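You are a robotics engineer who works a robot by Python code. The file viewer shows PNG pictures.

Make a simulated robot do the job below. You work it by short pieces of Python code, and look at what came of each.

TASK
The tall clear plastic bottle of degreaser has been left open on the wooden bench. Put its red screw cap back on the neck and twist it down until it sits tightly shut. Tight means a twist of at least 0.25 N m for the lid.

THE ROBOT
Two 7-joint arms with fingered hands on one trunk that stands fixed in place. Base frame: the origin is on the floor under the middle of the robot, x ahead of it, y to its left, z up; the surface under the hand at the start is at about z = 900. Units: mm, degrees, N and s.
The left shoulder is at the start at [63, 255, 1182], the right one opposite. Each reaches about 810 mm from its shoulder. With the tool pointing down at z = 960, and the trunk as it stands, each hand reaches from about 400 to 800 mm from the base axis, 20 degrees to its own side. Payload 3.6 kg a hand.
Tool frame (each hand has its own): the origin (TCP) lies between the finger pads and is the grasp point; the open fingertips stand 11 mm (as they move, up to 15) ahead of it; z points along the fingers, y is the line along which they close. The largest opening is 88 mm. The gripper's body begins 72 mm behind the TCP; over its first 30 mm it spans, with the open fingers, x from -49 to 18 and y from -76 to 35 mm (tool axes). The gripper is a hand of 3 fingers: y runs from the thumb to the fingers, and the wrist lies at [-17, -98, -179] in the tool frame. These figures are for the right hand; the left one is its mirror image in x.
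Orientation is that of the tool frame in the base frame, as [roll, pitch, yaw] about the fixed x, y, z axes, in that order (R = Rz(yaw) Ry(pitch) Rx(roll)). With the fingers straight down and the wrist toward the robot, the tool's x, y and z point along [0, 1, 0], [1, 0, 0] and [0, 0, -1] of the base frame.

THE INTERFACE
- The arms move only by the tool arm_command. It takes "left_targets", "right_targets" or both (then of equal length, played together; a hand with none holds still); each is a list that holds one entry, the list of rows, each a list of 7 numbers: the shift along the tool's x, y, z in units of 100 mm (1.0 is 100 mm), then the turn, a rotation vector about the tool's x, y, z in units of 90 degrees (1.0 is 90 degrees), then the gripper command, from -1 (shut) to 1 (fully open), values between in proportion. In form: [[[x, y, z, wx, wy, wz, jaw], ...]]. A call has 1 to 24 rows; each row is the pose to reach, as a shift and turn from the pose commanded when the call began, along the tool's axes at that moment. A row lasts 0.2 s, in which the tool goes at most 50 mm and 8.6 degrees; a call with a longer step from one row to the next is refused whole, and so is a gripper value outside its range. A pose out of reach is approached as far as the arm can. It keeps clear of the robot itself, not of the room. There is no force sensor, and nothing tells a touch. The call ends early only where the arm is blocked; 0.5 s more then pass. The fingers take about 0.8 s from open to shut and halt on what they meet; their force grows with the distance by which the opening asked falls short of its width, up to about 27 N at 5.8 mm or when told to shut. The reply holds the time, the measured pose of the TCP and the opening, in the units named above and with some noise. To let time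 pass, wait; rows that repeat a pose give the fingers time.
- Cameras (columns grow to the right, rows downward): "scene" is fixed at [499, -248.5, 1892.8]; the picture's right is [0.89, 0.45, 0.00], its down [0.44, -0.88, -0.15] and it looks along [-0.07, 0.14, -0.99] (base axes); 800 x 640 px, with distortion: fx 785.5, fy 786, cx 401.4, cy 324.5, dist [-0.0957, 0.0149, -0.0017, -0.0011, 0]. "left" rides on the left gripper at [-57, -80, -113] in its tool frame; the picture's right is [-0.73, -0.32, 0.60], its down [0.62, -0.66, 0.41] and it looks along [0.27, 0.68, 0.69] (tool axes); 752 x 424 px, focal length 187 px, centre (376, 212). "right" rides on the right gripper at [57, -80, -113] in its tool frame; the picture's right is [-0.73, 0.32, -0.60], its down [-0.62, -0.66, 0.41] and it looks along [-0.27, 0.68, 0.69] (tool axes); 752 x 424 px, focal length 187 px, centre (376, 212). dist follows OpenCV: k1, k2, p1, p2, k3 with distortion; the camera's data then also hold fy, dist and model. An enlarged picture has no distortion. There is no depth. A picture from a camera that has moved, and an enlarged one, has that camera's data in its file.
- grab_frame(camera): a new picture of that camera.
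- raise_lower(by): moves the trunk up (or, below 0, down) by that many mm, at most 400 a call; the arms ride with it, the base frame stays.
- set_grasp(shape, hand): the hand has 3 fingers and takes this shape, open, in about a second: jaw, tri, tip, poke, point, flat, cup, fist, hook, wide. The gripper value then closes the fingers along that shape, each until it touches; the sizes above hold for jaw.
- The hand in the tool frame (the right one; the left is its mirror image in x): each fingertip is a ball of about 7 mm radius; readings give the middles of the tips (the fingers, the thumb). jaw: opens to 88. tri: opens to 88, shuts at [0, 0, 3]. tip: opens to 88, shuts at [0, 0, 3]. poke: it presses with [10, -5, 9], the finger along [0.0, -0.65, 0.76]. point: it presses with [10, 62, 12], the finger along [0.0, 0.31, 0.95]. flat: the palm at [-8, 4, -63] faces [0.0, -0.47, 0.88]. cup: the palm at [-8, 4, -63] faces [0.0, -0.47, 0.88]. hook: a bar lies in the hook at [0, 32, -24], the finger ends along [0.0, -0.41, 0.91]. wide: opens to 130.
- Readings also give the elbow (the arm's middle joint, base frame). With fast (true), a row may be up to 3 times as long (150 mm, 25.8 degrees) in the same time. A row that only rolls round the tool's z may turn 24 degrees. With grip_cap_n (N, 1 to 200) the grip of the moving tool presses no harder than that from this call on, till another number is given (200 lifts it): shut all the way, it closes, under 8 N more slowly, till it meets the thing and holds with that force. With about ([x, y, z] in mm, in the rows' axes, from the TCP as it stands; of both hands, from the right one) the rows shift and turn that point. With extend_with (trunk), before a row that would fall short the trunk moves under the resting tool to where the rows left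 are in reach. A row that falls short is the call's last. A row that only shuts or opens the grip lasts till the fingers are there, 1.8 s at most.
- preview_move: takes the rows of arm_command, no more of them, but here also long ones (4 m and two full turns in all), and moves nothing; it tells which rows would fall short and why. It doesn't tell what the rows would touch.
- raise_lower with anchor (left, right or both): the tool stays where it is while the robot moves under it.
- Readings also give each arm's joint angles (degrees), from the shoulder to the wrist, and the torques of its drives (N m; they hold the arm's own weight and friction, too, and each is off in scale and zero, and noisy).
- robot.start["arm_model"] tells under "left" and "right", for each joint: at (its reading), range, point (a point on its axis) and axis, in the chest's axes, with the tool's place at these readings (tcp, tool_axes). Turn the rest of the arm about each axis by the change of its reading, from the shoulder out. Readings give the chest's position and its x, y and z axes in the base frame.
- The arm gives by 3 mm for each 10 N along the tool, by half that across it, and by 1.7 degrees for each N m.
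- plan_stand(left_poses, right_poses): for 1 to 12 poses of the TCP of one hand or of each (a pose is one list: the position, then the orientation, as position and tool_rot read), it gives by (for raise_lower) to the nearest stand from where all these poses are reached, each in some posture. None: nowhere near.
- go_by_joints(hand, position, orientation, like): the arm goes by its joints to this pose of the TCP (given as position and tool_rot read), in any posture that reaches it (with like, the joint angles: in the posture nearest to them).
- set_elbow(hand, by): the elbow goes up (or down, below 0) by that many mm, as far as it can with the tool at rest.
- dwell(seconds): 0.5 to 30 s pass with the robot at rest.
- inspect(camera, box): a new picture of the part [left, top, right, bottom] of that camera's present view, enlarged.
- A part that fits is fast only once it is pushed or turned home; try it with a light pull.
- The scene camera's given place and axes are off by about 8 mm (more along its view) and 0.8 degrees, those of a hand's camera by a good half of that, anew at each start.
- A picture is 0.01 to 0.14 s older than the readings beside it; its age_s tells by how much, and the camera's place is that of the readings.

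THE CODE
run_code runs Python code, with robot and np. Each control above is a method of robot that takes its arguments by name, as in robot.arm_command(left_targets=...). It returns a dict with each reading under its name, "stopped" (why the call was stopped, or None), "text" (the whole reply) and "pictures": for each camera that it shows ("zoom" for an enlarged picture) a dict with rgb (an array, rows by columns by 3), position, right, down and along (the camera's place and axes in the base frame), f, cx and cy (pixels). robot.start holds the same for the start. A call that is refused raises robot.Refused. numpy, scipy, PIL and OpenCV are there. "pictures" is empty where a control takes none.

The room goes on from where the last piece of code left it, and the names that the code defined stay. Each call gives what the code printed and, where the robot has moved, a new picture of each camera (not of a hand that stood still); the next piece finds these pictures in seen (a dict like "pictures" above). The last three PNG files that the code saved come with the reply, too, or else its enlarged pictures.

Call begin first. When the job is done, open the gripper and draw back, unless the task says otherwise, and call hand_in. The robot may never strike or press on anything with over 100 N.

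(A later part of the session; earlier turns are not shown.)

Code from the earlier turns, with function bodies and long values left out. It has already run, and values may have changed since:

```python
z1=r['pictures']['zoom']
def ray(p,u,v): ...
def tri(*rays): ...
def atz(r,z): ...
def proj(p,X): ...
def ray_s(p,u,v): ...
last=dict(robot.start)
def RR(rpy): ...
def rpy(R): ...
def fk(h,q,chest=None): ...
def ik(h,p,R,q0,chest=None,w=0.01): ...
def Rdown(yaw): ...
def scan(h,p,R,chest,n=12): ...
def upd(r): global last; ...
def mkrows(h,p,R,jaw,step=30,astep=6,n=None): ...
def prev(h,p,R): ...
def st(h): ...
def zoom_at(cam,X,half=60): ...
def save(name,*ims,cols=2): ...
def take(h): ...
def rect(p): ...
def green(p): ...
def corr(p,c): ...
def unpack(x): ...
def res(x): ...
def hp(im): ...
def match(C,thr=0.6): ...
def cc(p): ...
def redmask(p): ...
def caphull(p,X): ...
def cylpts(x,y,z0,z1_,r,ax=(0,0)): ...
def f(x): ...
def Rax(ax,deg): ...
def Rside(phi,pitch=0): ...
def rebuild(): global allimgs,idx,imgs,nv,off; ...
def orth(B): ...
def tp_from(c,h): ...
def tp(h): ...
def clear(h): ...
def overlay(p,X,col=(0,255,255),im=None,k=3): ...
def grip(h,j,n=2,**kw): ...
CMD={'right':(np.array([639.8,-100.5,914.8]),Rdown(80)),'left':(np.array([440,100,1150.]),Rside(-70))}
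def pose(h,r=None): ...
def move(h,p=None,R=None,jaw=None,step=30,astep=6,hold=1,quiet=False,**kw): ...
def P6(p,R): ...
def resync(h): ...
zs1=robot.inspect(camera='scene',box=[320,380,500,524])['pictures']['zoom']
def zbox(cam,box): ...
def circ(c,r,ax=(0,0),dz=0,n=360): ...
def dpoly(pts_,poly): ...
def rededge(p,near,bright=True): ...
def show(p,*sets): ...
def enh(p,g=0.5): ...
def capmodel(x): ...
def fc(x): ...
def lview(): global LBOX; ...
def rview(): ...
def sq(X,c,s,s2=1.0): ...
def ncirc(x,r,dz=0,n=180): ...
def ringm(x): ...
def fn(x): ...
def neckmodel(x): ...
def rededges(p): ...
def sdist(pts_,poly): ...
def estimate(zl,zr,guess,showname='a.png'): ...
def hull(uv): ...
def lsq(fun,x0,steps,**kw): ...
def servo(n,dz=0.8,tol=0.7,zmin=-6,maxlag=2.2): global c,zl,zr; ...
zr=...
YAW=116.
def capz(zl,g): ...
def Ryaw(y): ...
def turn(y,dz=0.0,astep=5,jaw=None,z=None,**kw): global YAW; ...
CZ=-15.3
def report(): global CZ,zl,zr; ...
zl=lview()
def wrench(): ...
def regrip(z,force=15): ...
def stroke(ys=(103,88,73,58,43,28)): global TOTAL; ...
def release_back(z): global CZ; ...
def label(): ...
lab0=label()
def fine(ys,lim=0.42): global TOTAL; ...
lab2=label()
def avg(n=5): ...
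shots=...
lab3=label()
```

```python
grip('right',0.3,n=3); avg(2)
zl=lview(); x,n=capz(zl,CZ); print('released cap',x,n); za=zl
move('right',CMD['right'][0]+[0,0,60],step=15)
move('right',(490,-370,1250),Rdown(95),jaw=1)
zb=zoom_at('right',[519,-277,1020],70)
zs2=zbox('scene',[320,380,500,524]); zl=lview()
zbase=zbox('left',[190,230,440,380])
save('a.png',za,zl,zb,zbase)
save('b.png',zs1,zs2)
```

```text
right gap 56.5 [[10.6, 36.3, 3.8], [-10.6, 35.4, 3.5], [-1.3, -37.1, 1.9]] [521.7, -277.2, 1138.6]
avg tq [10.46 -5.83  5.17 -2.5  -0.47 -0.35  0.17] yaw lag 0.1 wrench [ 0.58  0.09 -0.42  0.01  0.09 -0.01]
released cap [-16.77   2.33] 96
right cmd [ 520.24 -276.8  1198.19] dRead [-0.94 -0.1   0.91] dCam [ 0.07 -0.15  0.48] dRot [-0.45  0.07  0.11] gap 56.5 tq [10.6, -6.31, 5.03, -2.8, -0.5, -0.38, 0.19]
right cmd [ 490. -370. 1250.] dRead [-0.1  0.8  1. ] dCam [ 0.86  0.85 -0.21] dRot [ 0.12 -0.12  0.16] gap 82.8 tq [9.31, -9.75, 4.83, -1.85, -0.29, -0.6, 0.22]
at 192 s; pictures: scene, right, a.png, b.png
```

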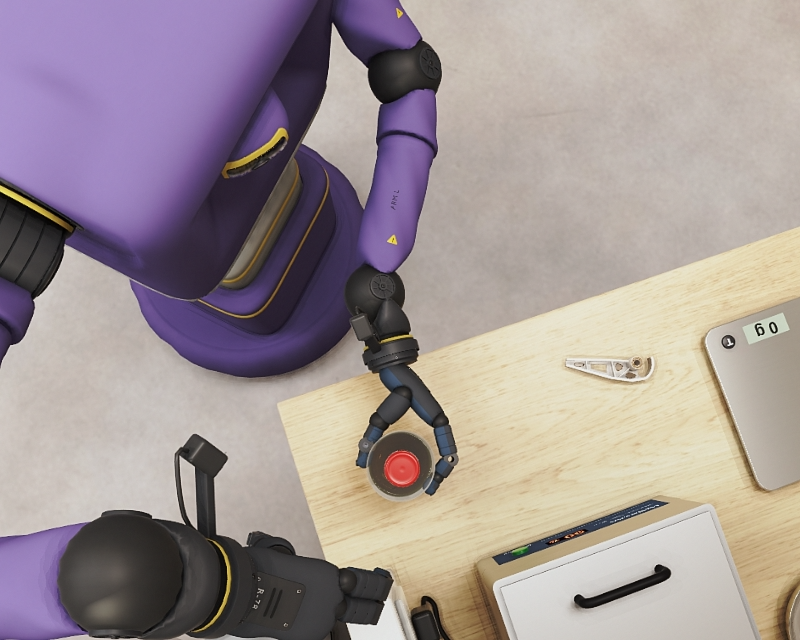

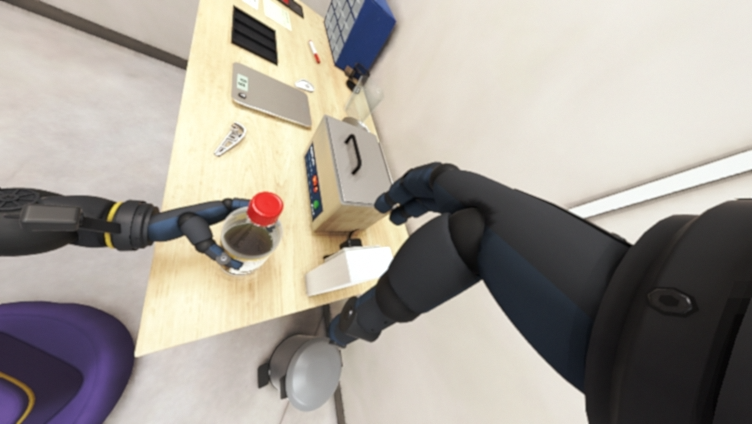

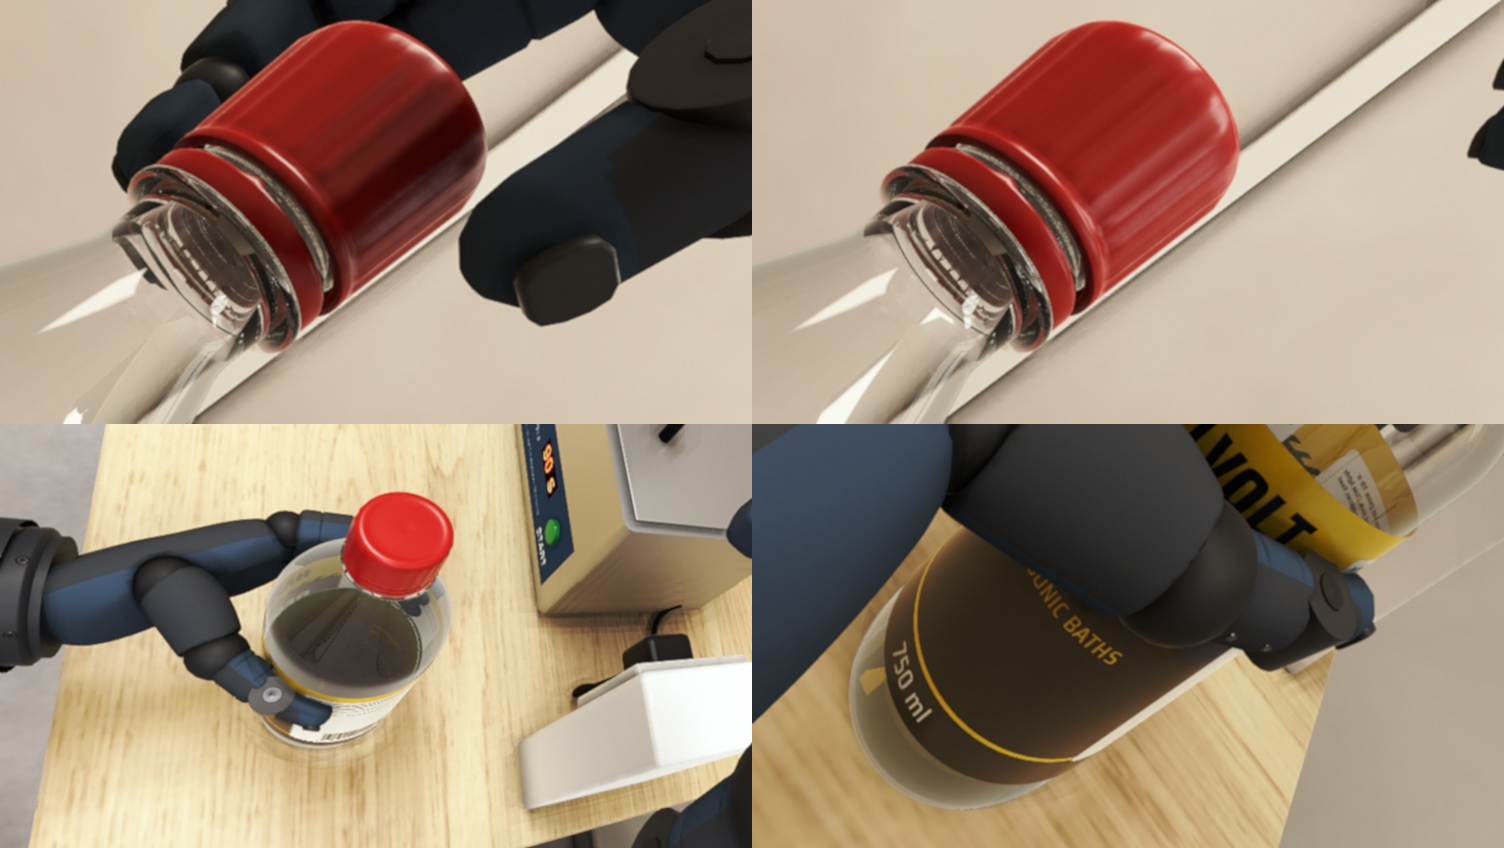

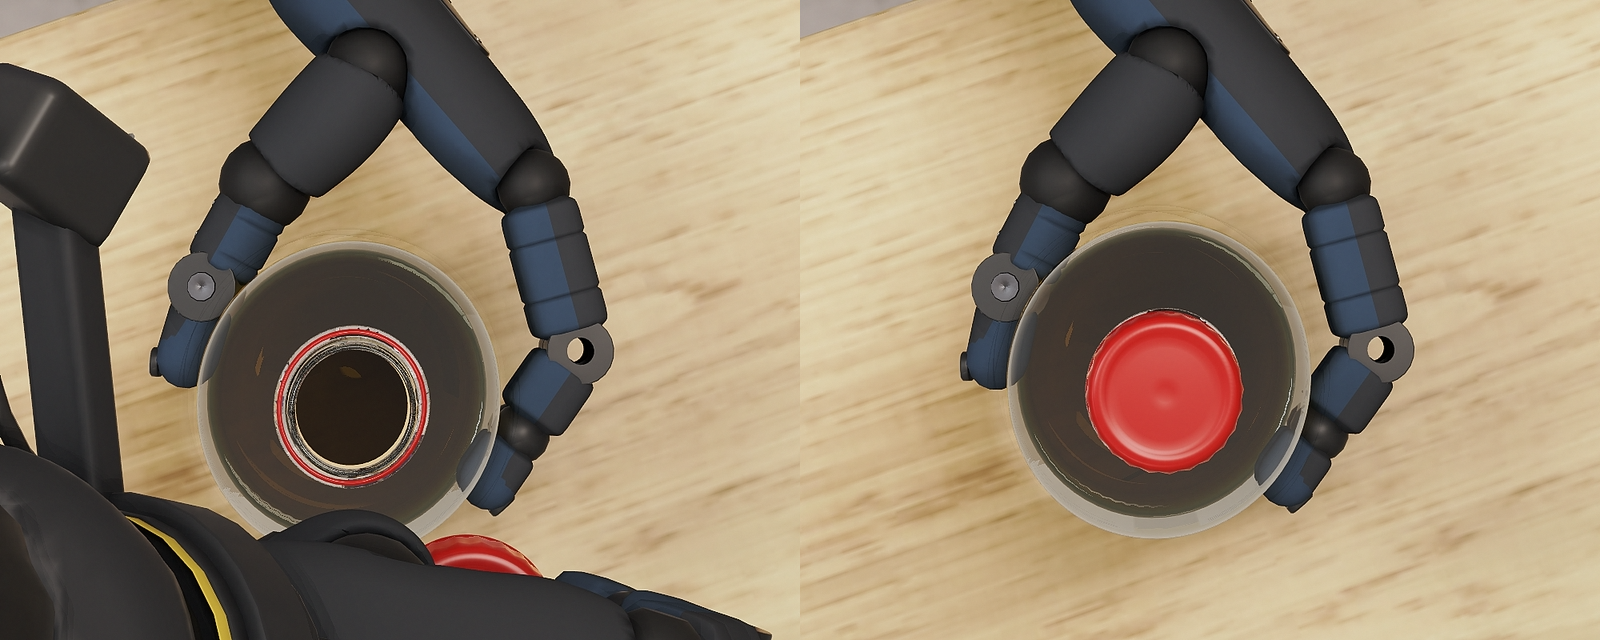

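```python
grip('left',-1,n=3,grip_cap_n=6)
grip('left',0.3,n=2); grip('left',0.75,n=3)
za=zbox('scene',[320,380,500,524])
zl_=CMD['left'][1][:,2]
move('left',CMD['left'][0]-60*zl_,step=12)
move('left',CMD['left'][0]-110*zl_+[0,0,30],step=25)
upd(robot.dwell(seconds=3))
zs3=zbox('scene',[340,340,580,530]); zb=zoom_at('left',[519,-272,1030],100); zc_=zoom_at('left',[519,-272,1130],38); zd=zoom_at('right',[519,-272,1060],60)
save('a.png',zb,zc_,zd); save('b.png',z1,zs3)
```

```text
left gap 64.9 [[-10.3, 40.0, 4.2], [9.4, 39.6, 4.1], [0.2, -40.8, 3.7]] [517.7, -277.2, 1020.6]
left gap 79.9 [[-10.3, 48.3, 4.2], [10.2, 49.5, 3.8], [0.4, -50.9, 1.3]] [517.7, -277.4, 1020.5]
left gap 113.3 [[-9.8, 64.3, -3.6], [9.7, 64.7, -4.0], [-0.1, -64.4, -6.2]] [517.7, -277.4, 1020.5]
left cmd [ 513.86 -218.02 1020.  ] dRead [-2.26 -0.88 -1.5 ] dCam [-2.08 -0.76 -2.16] dRot [0.13 0.13 0.01] gap 113.3 tq [11.09, -3.83, 4.96, 5.12, -0.2, -0.02, -0.08]
left cmd [ 504.27 -108.44 1050.  ] dRead [-1.07 -0.56  0.6 ] dCam [-0.55  0.97  1.51] dRot [0.15 0.07 0.  ] gap 113.3 tq [10.24, -1.9, 5.12, 4.55, -0.3, 0.5, -0.03]
at 206 s; pictures: scene, left, a.png, b.png
```

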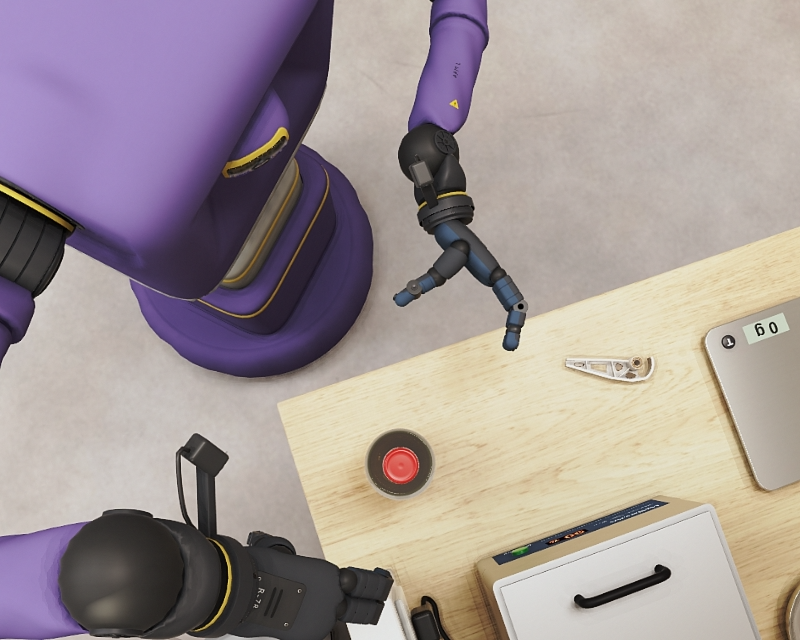

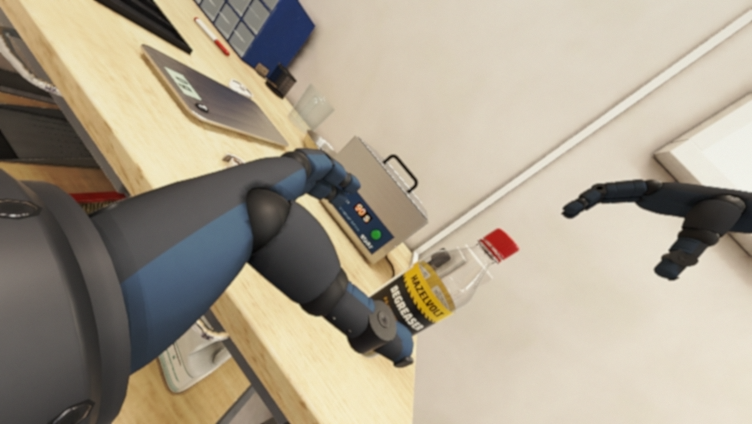

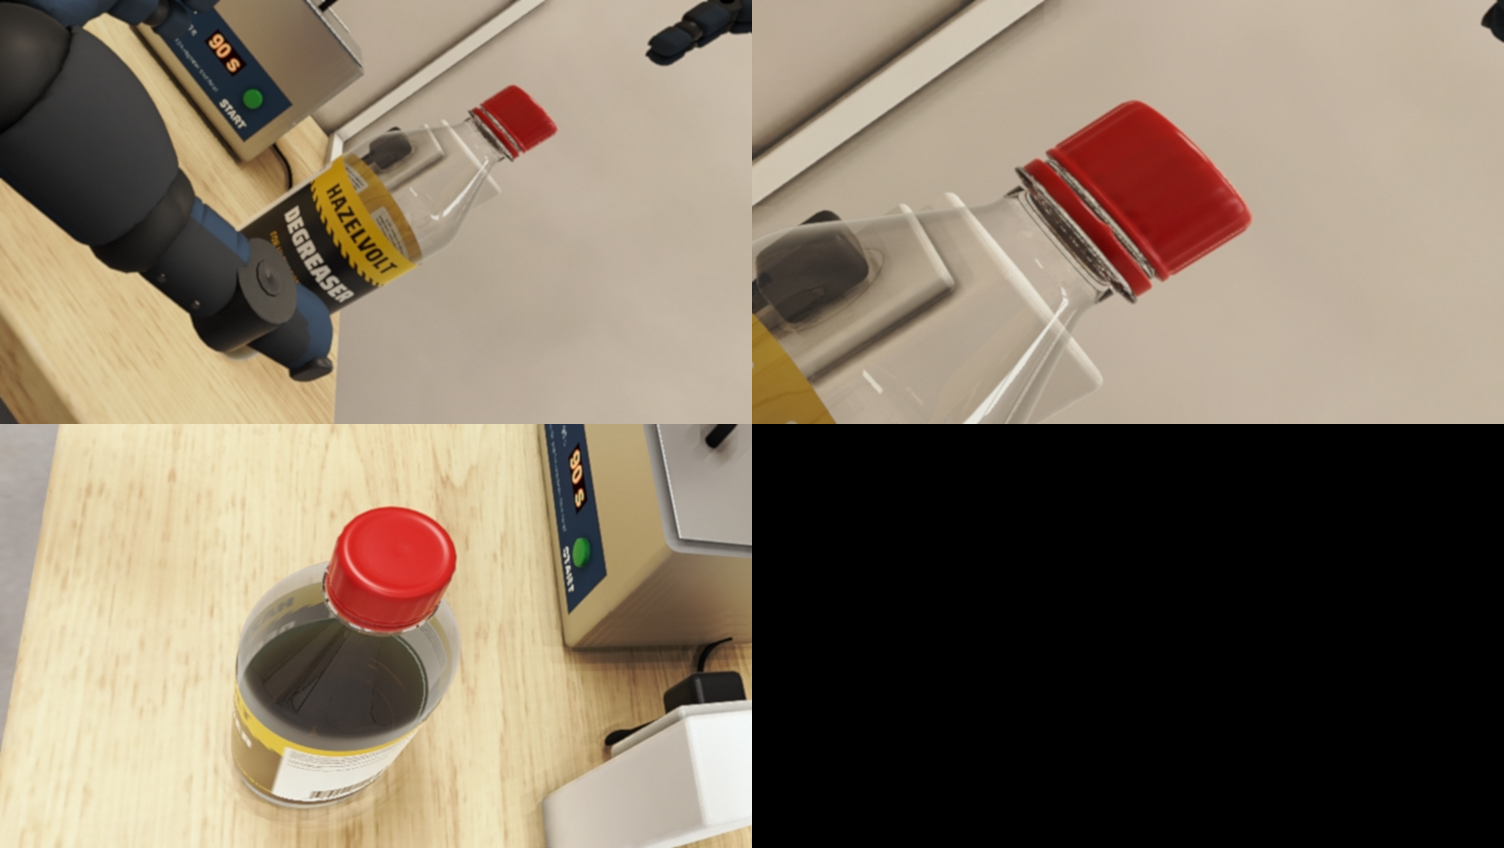

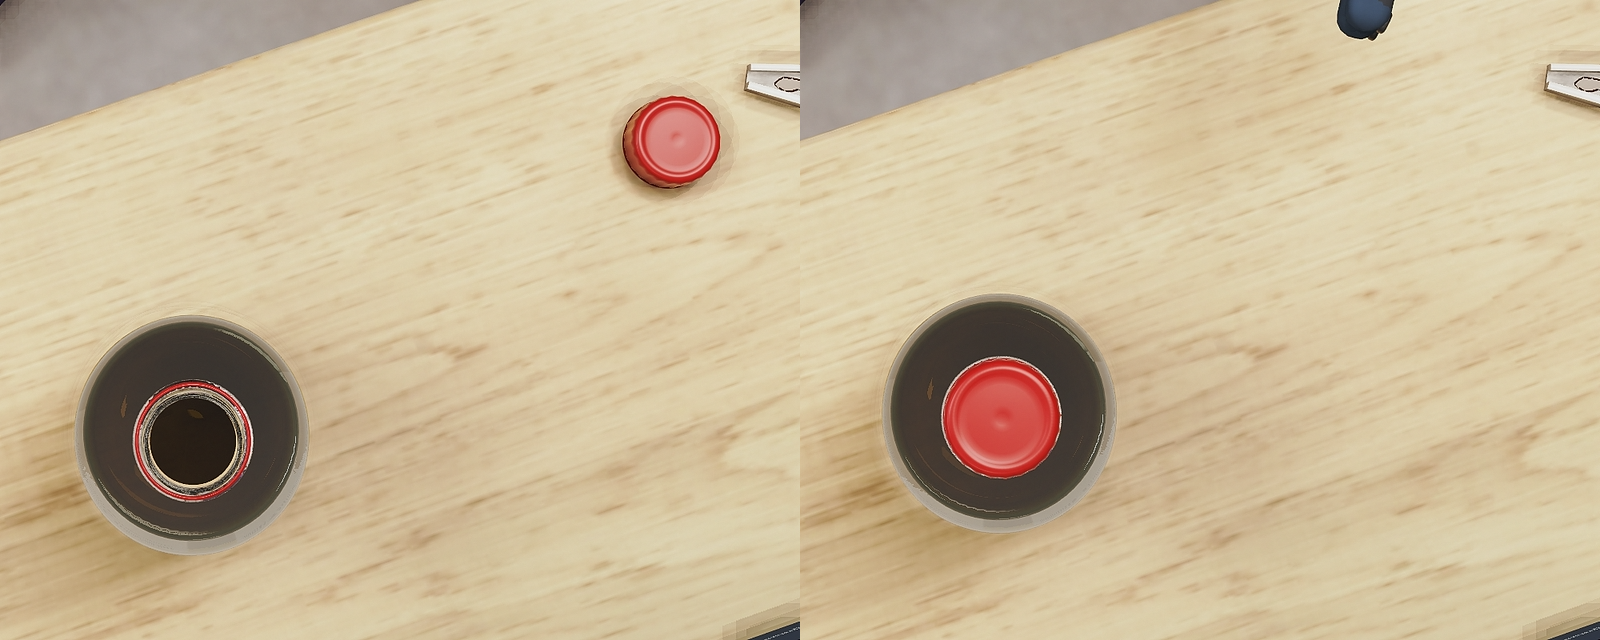

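Request:
hand_in()

```text
Handed in.
```

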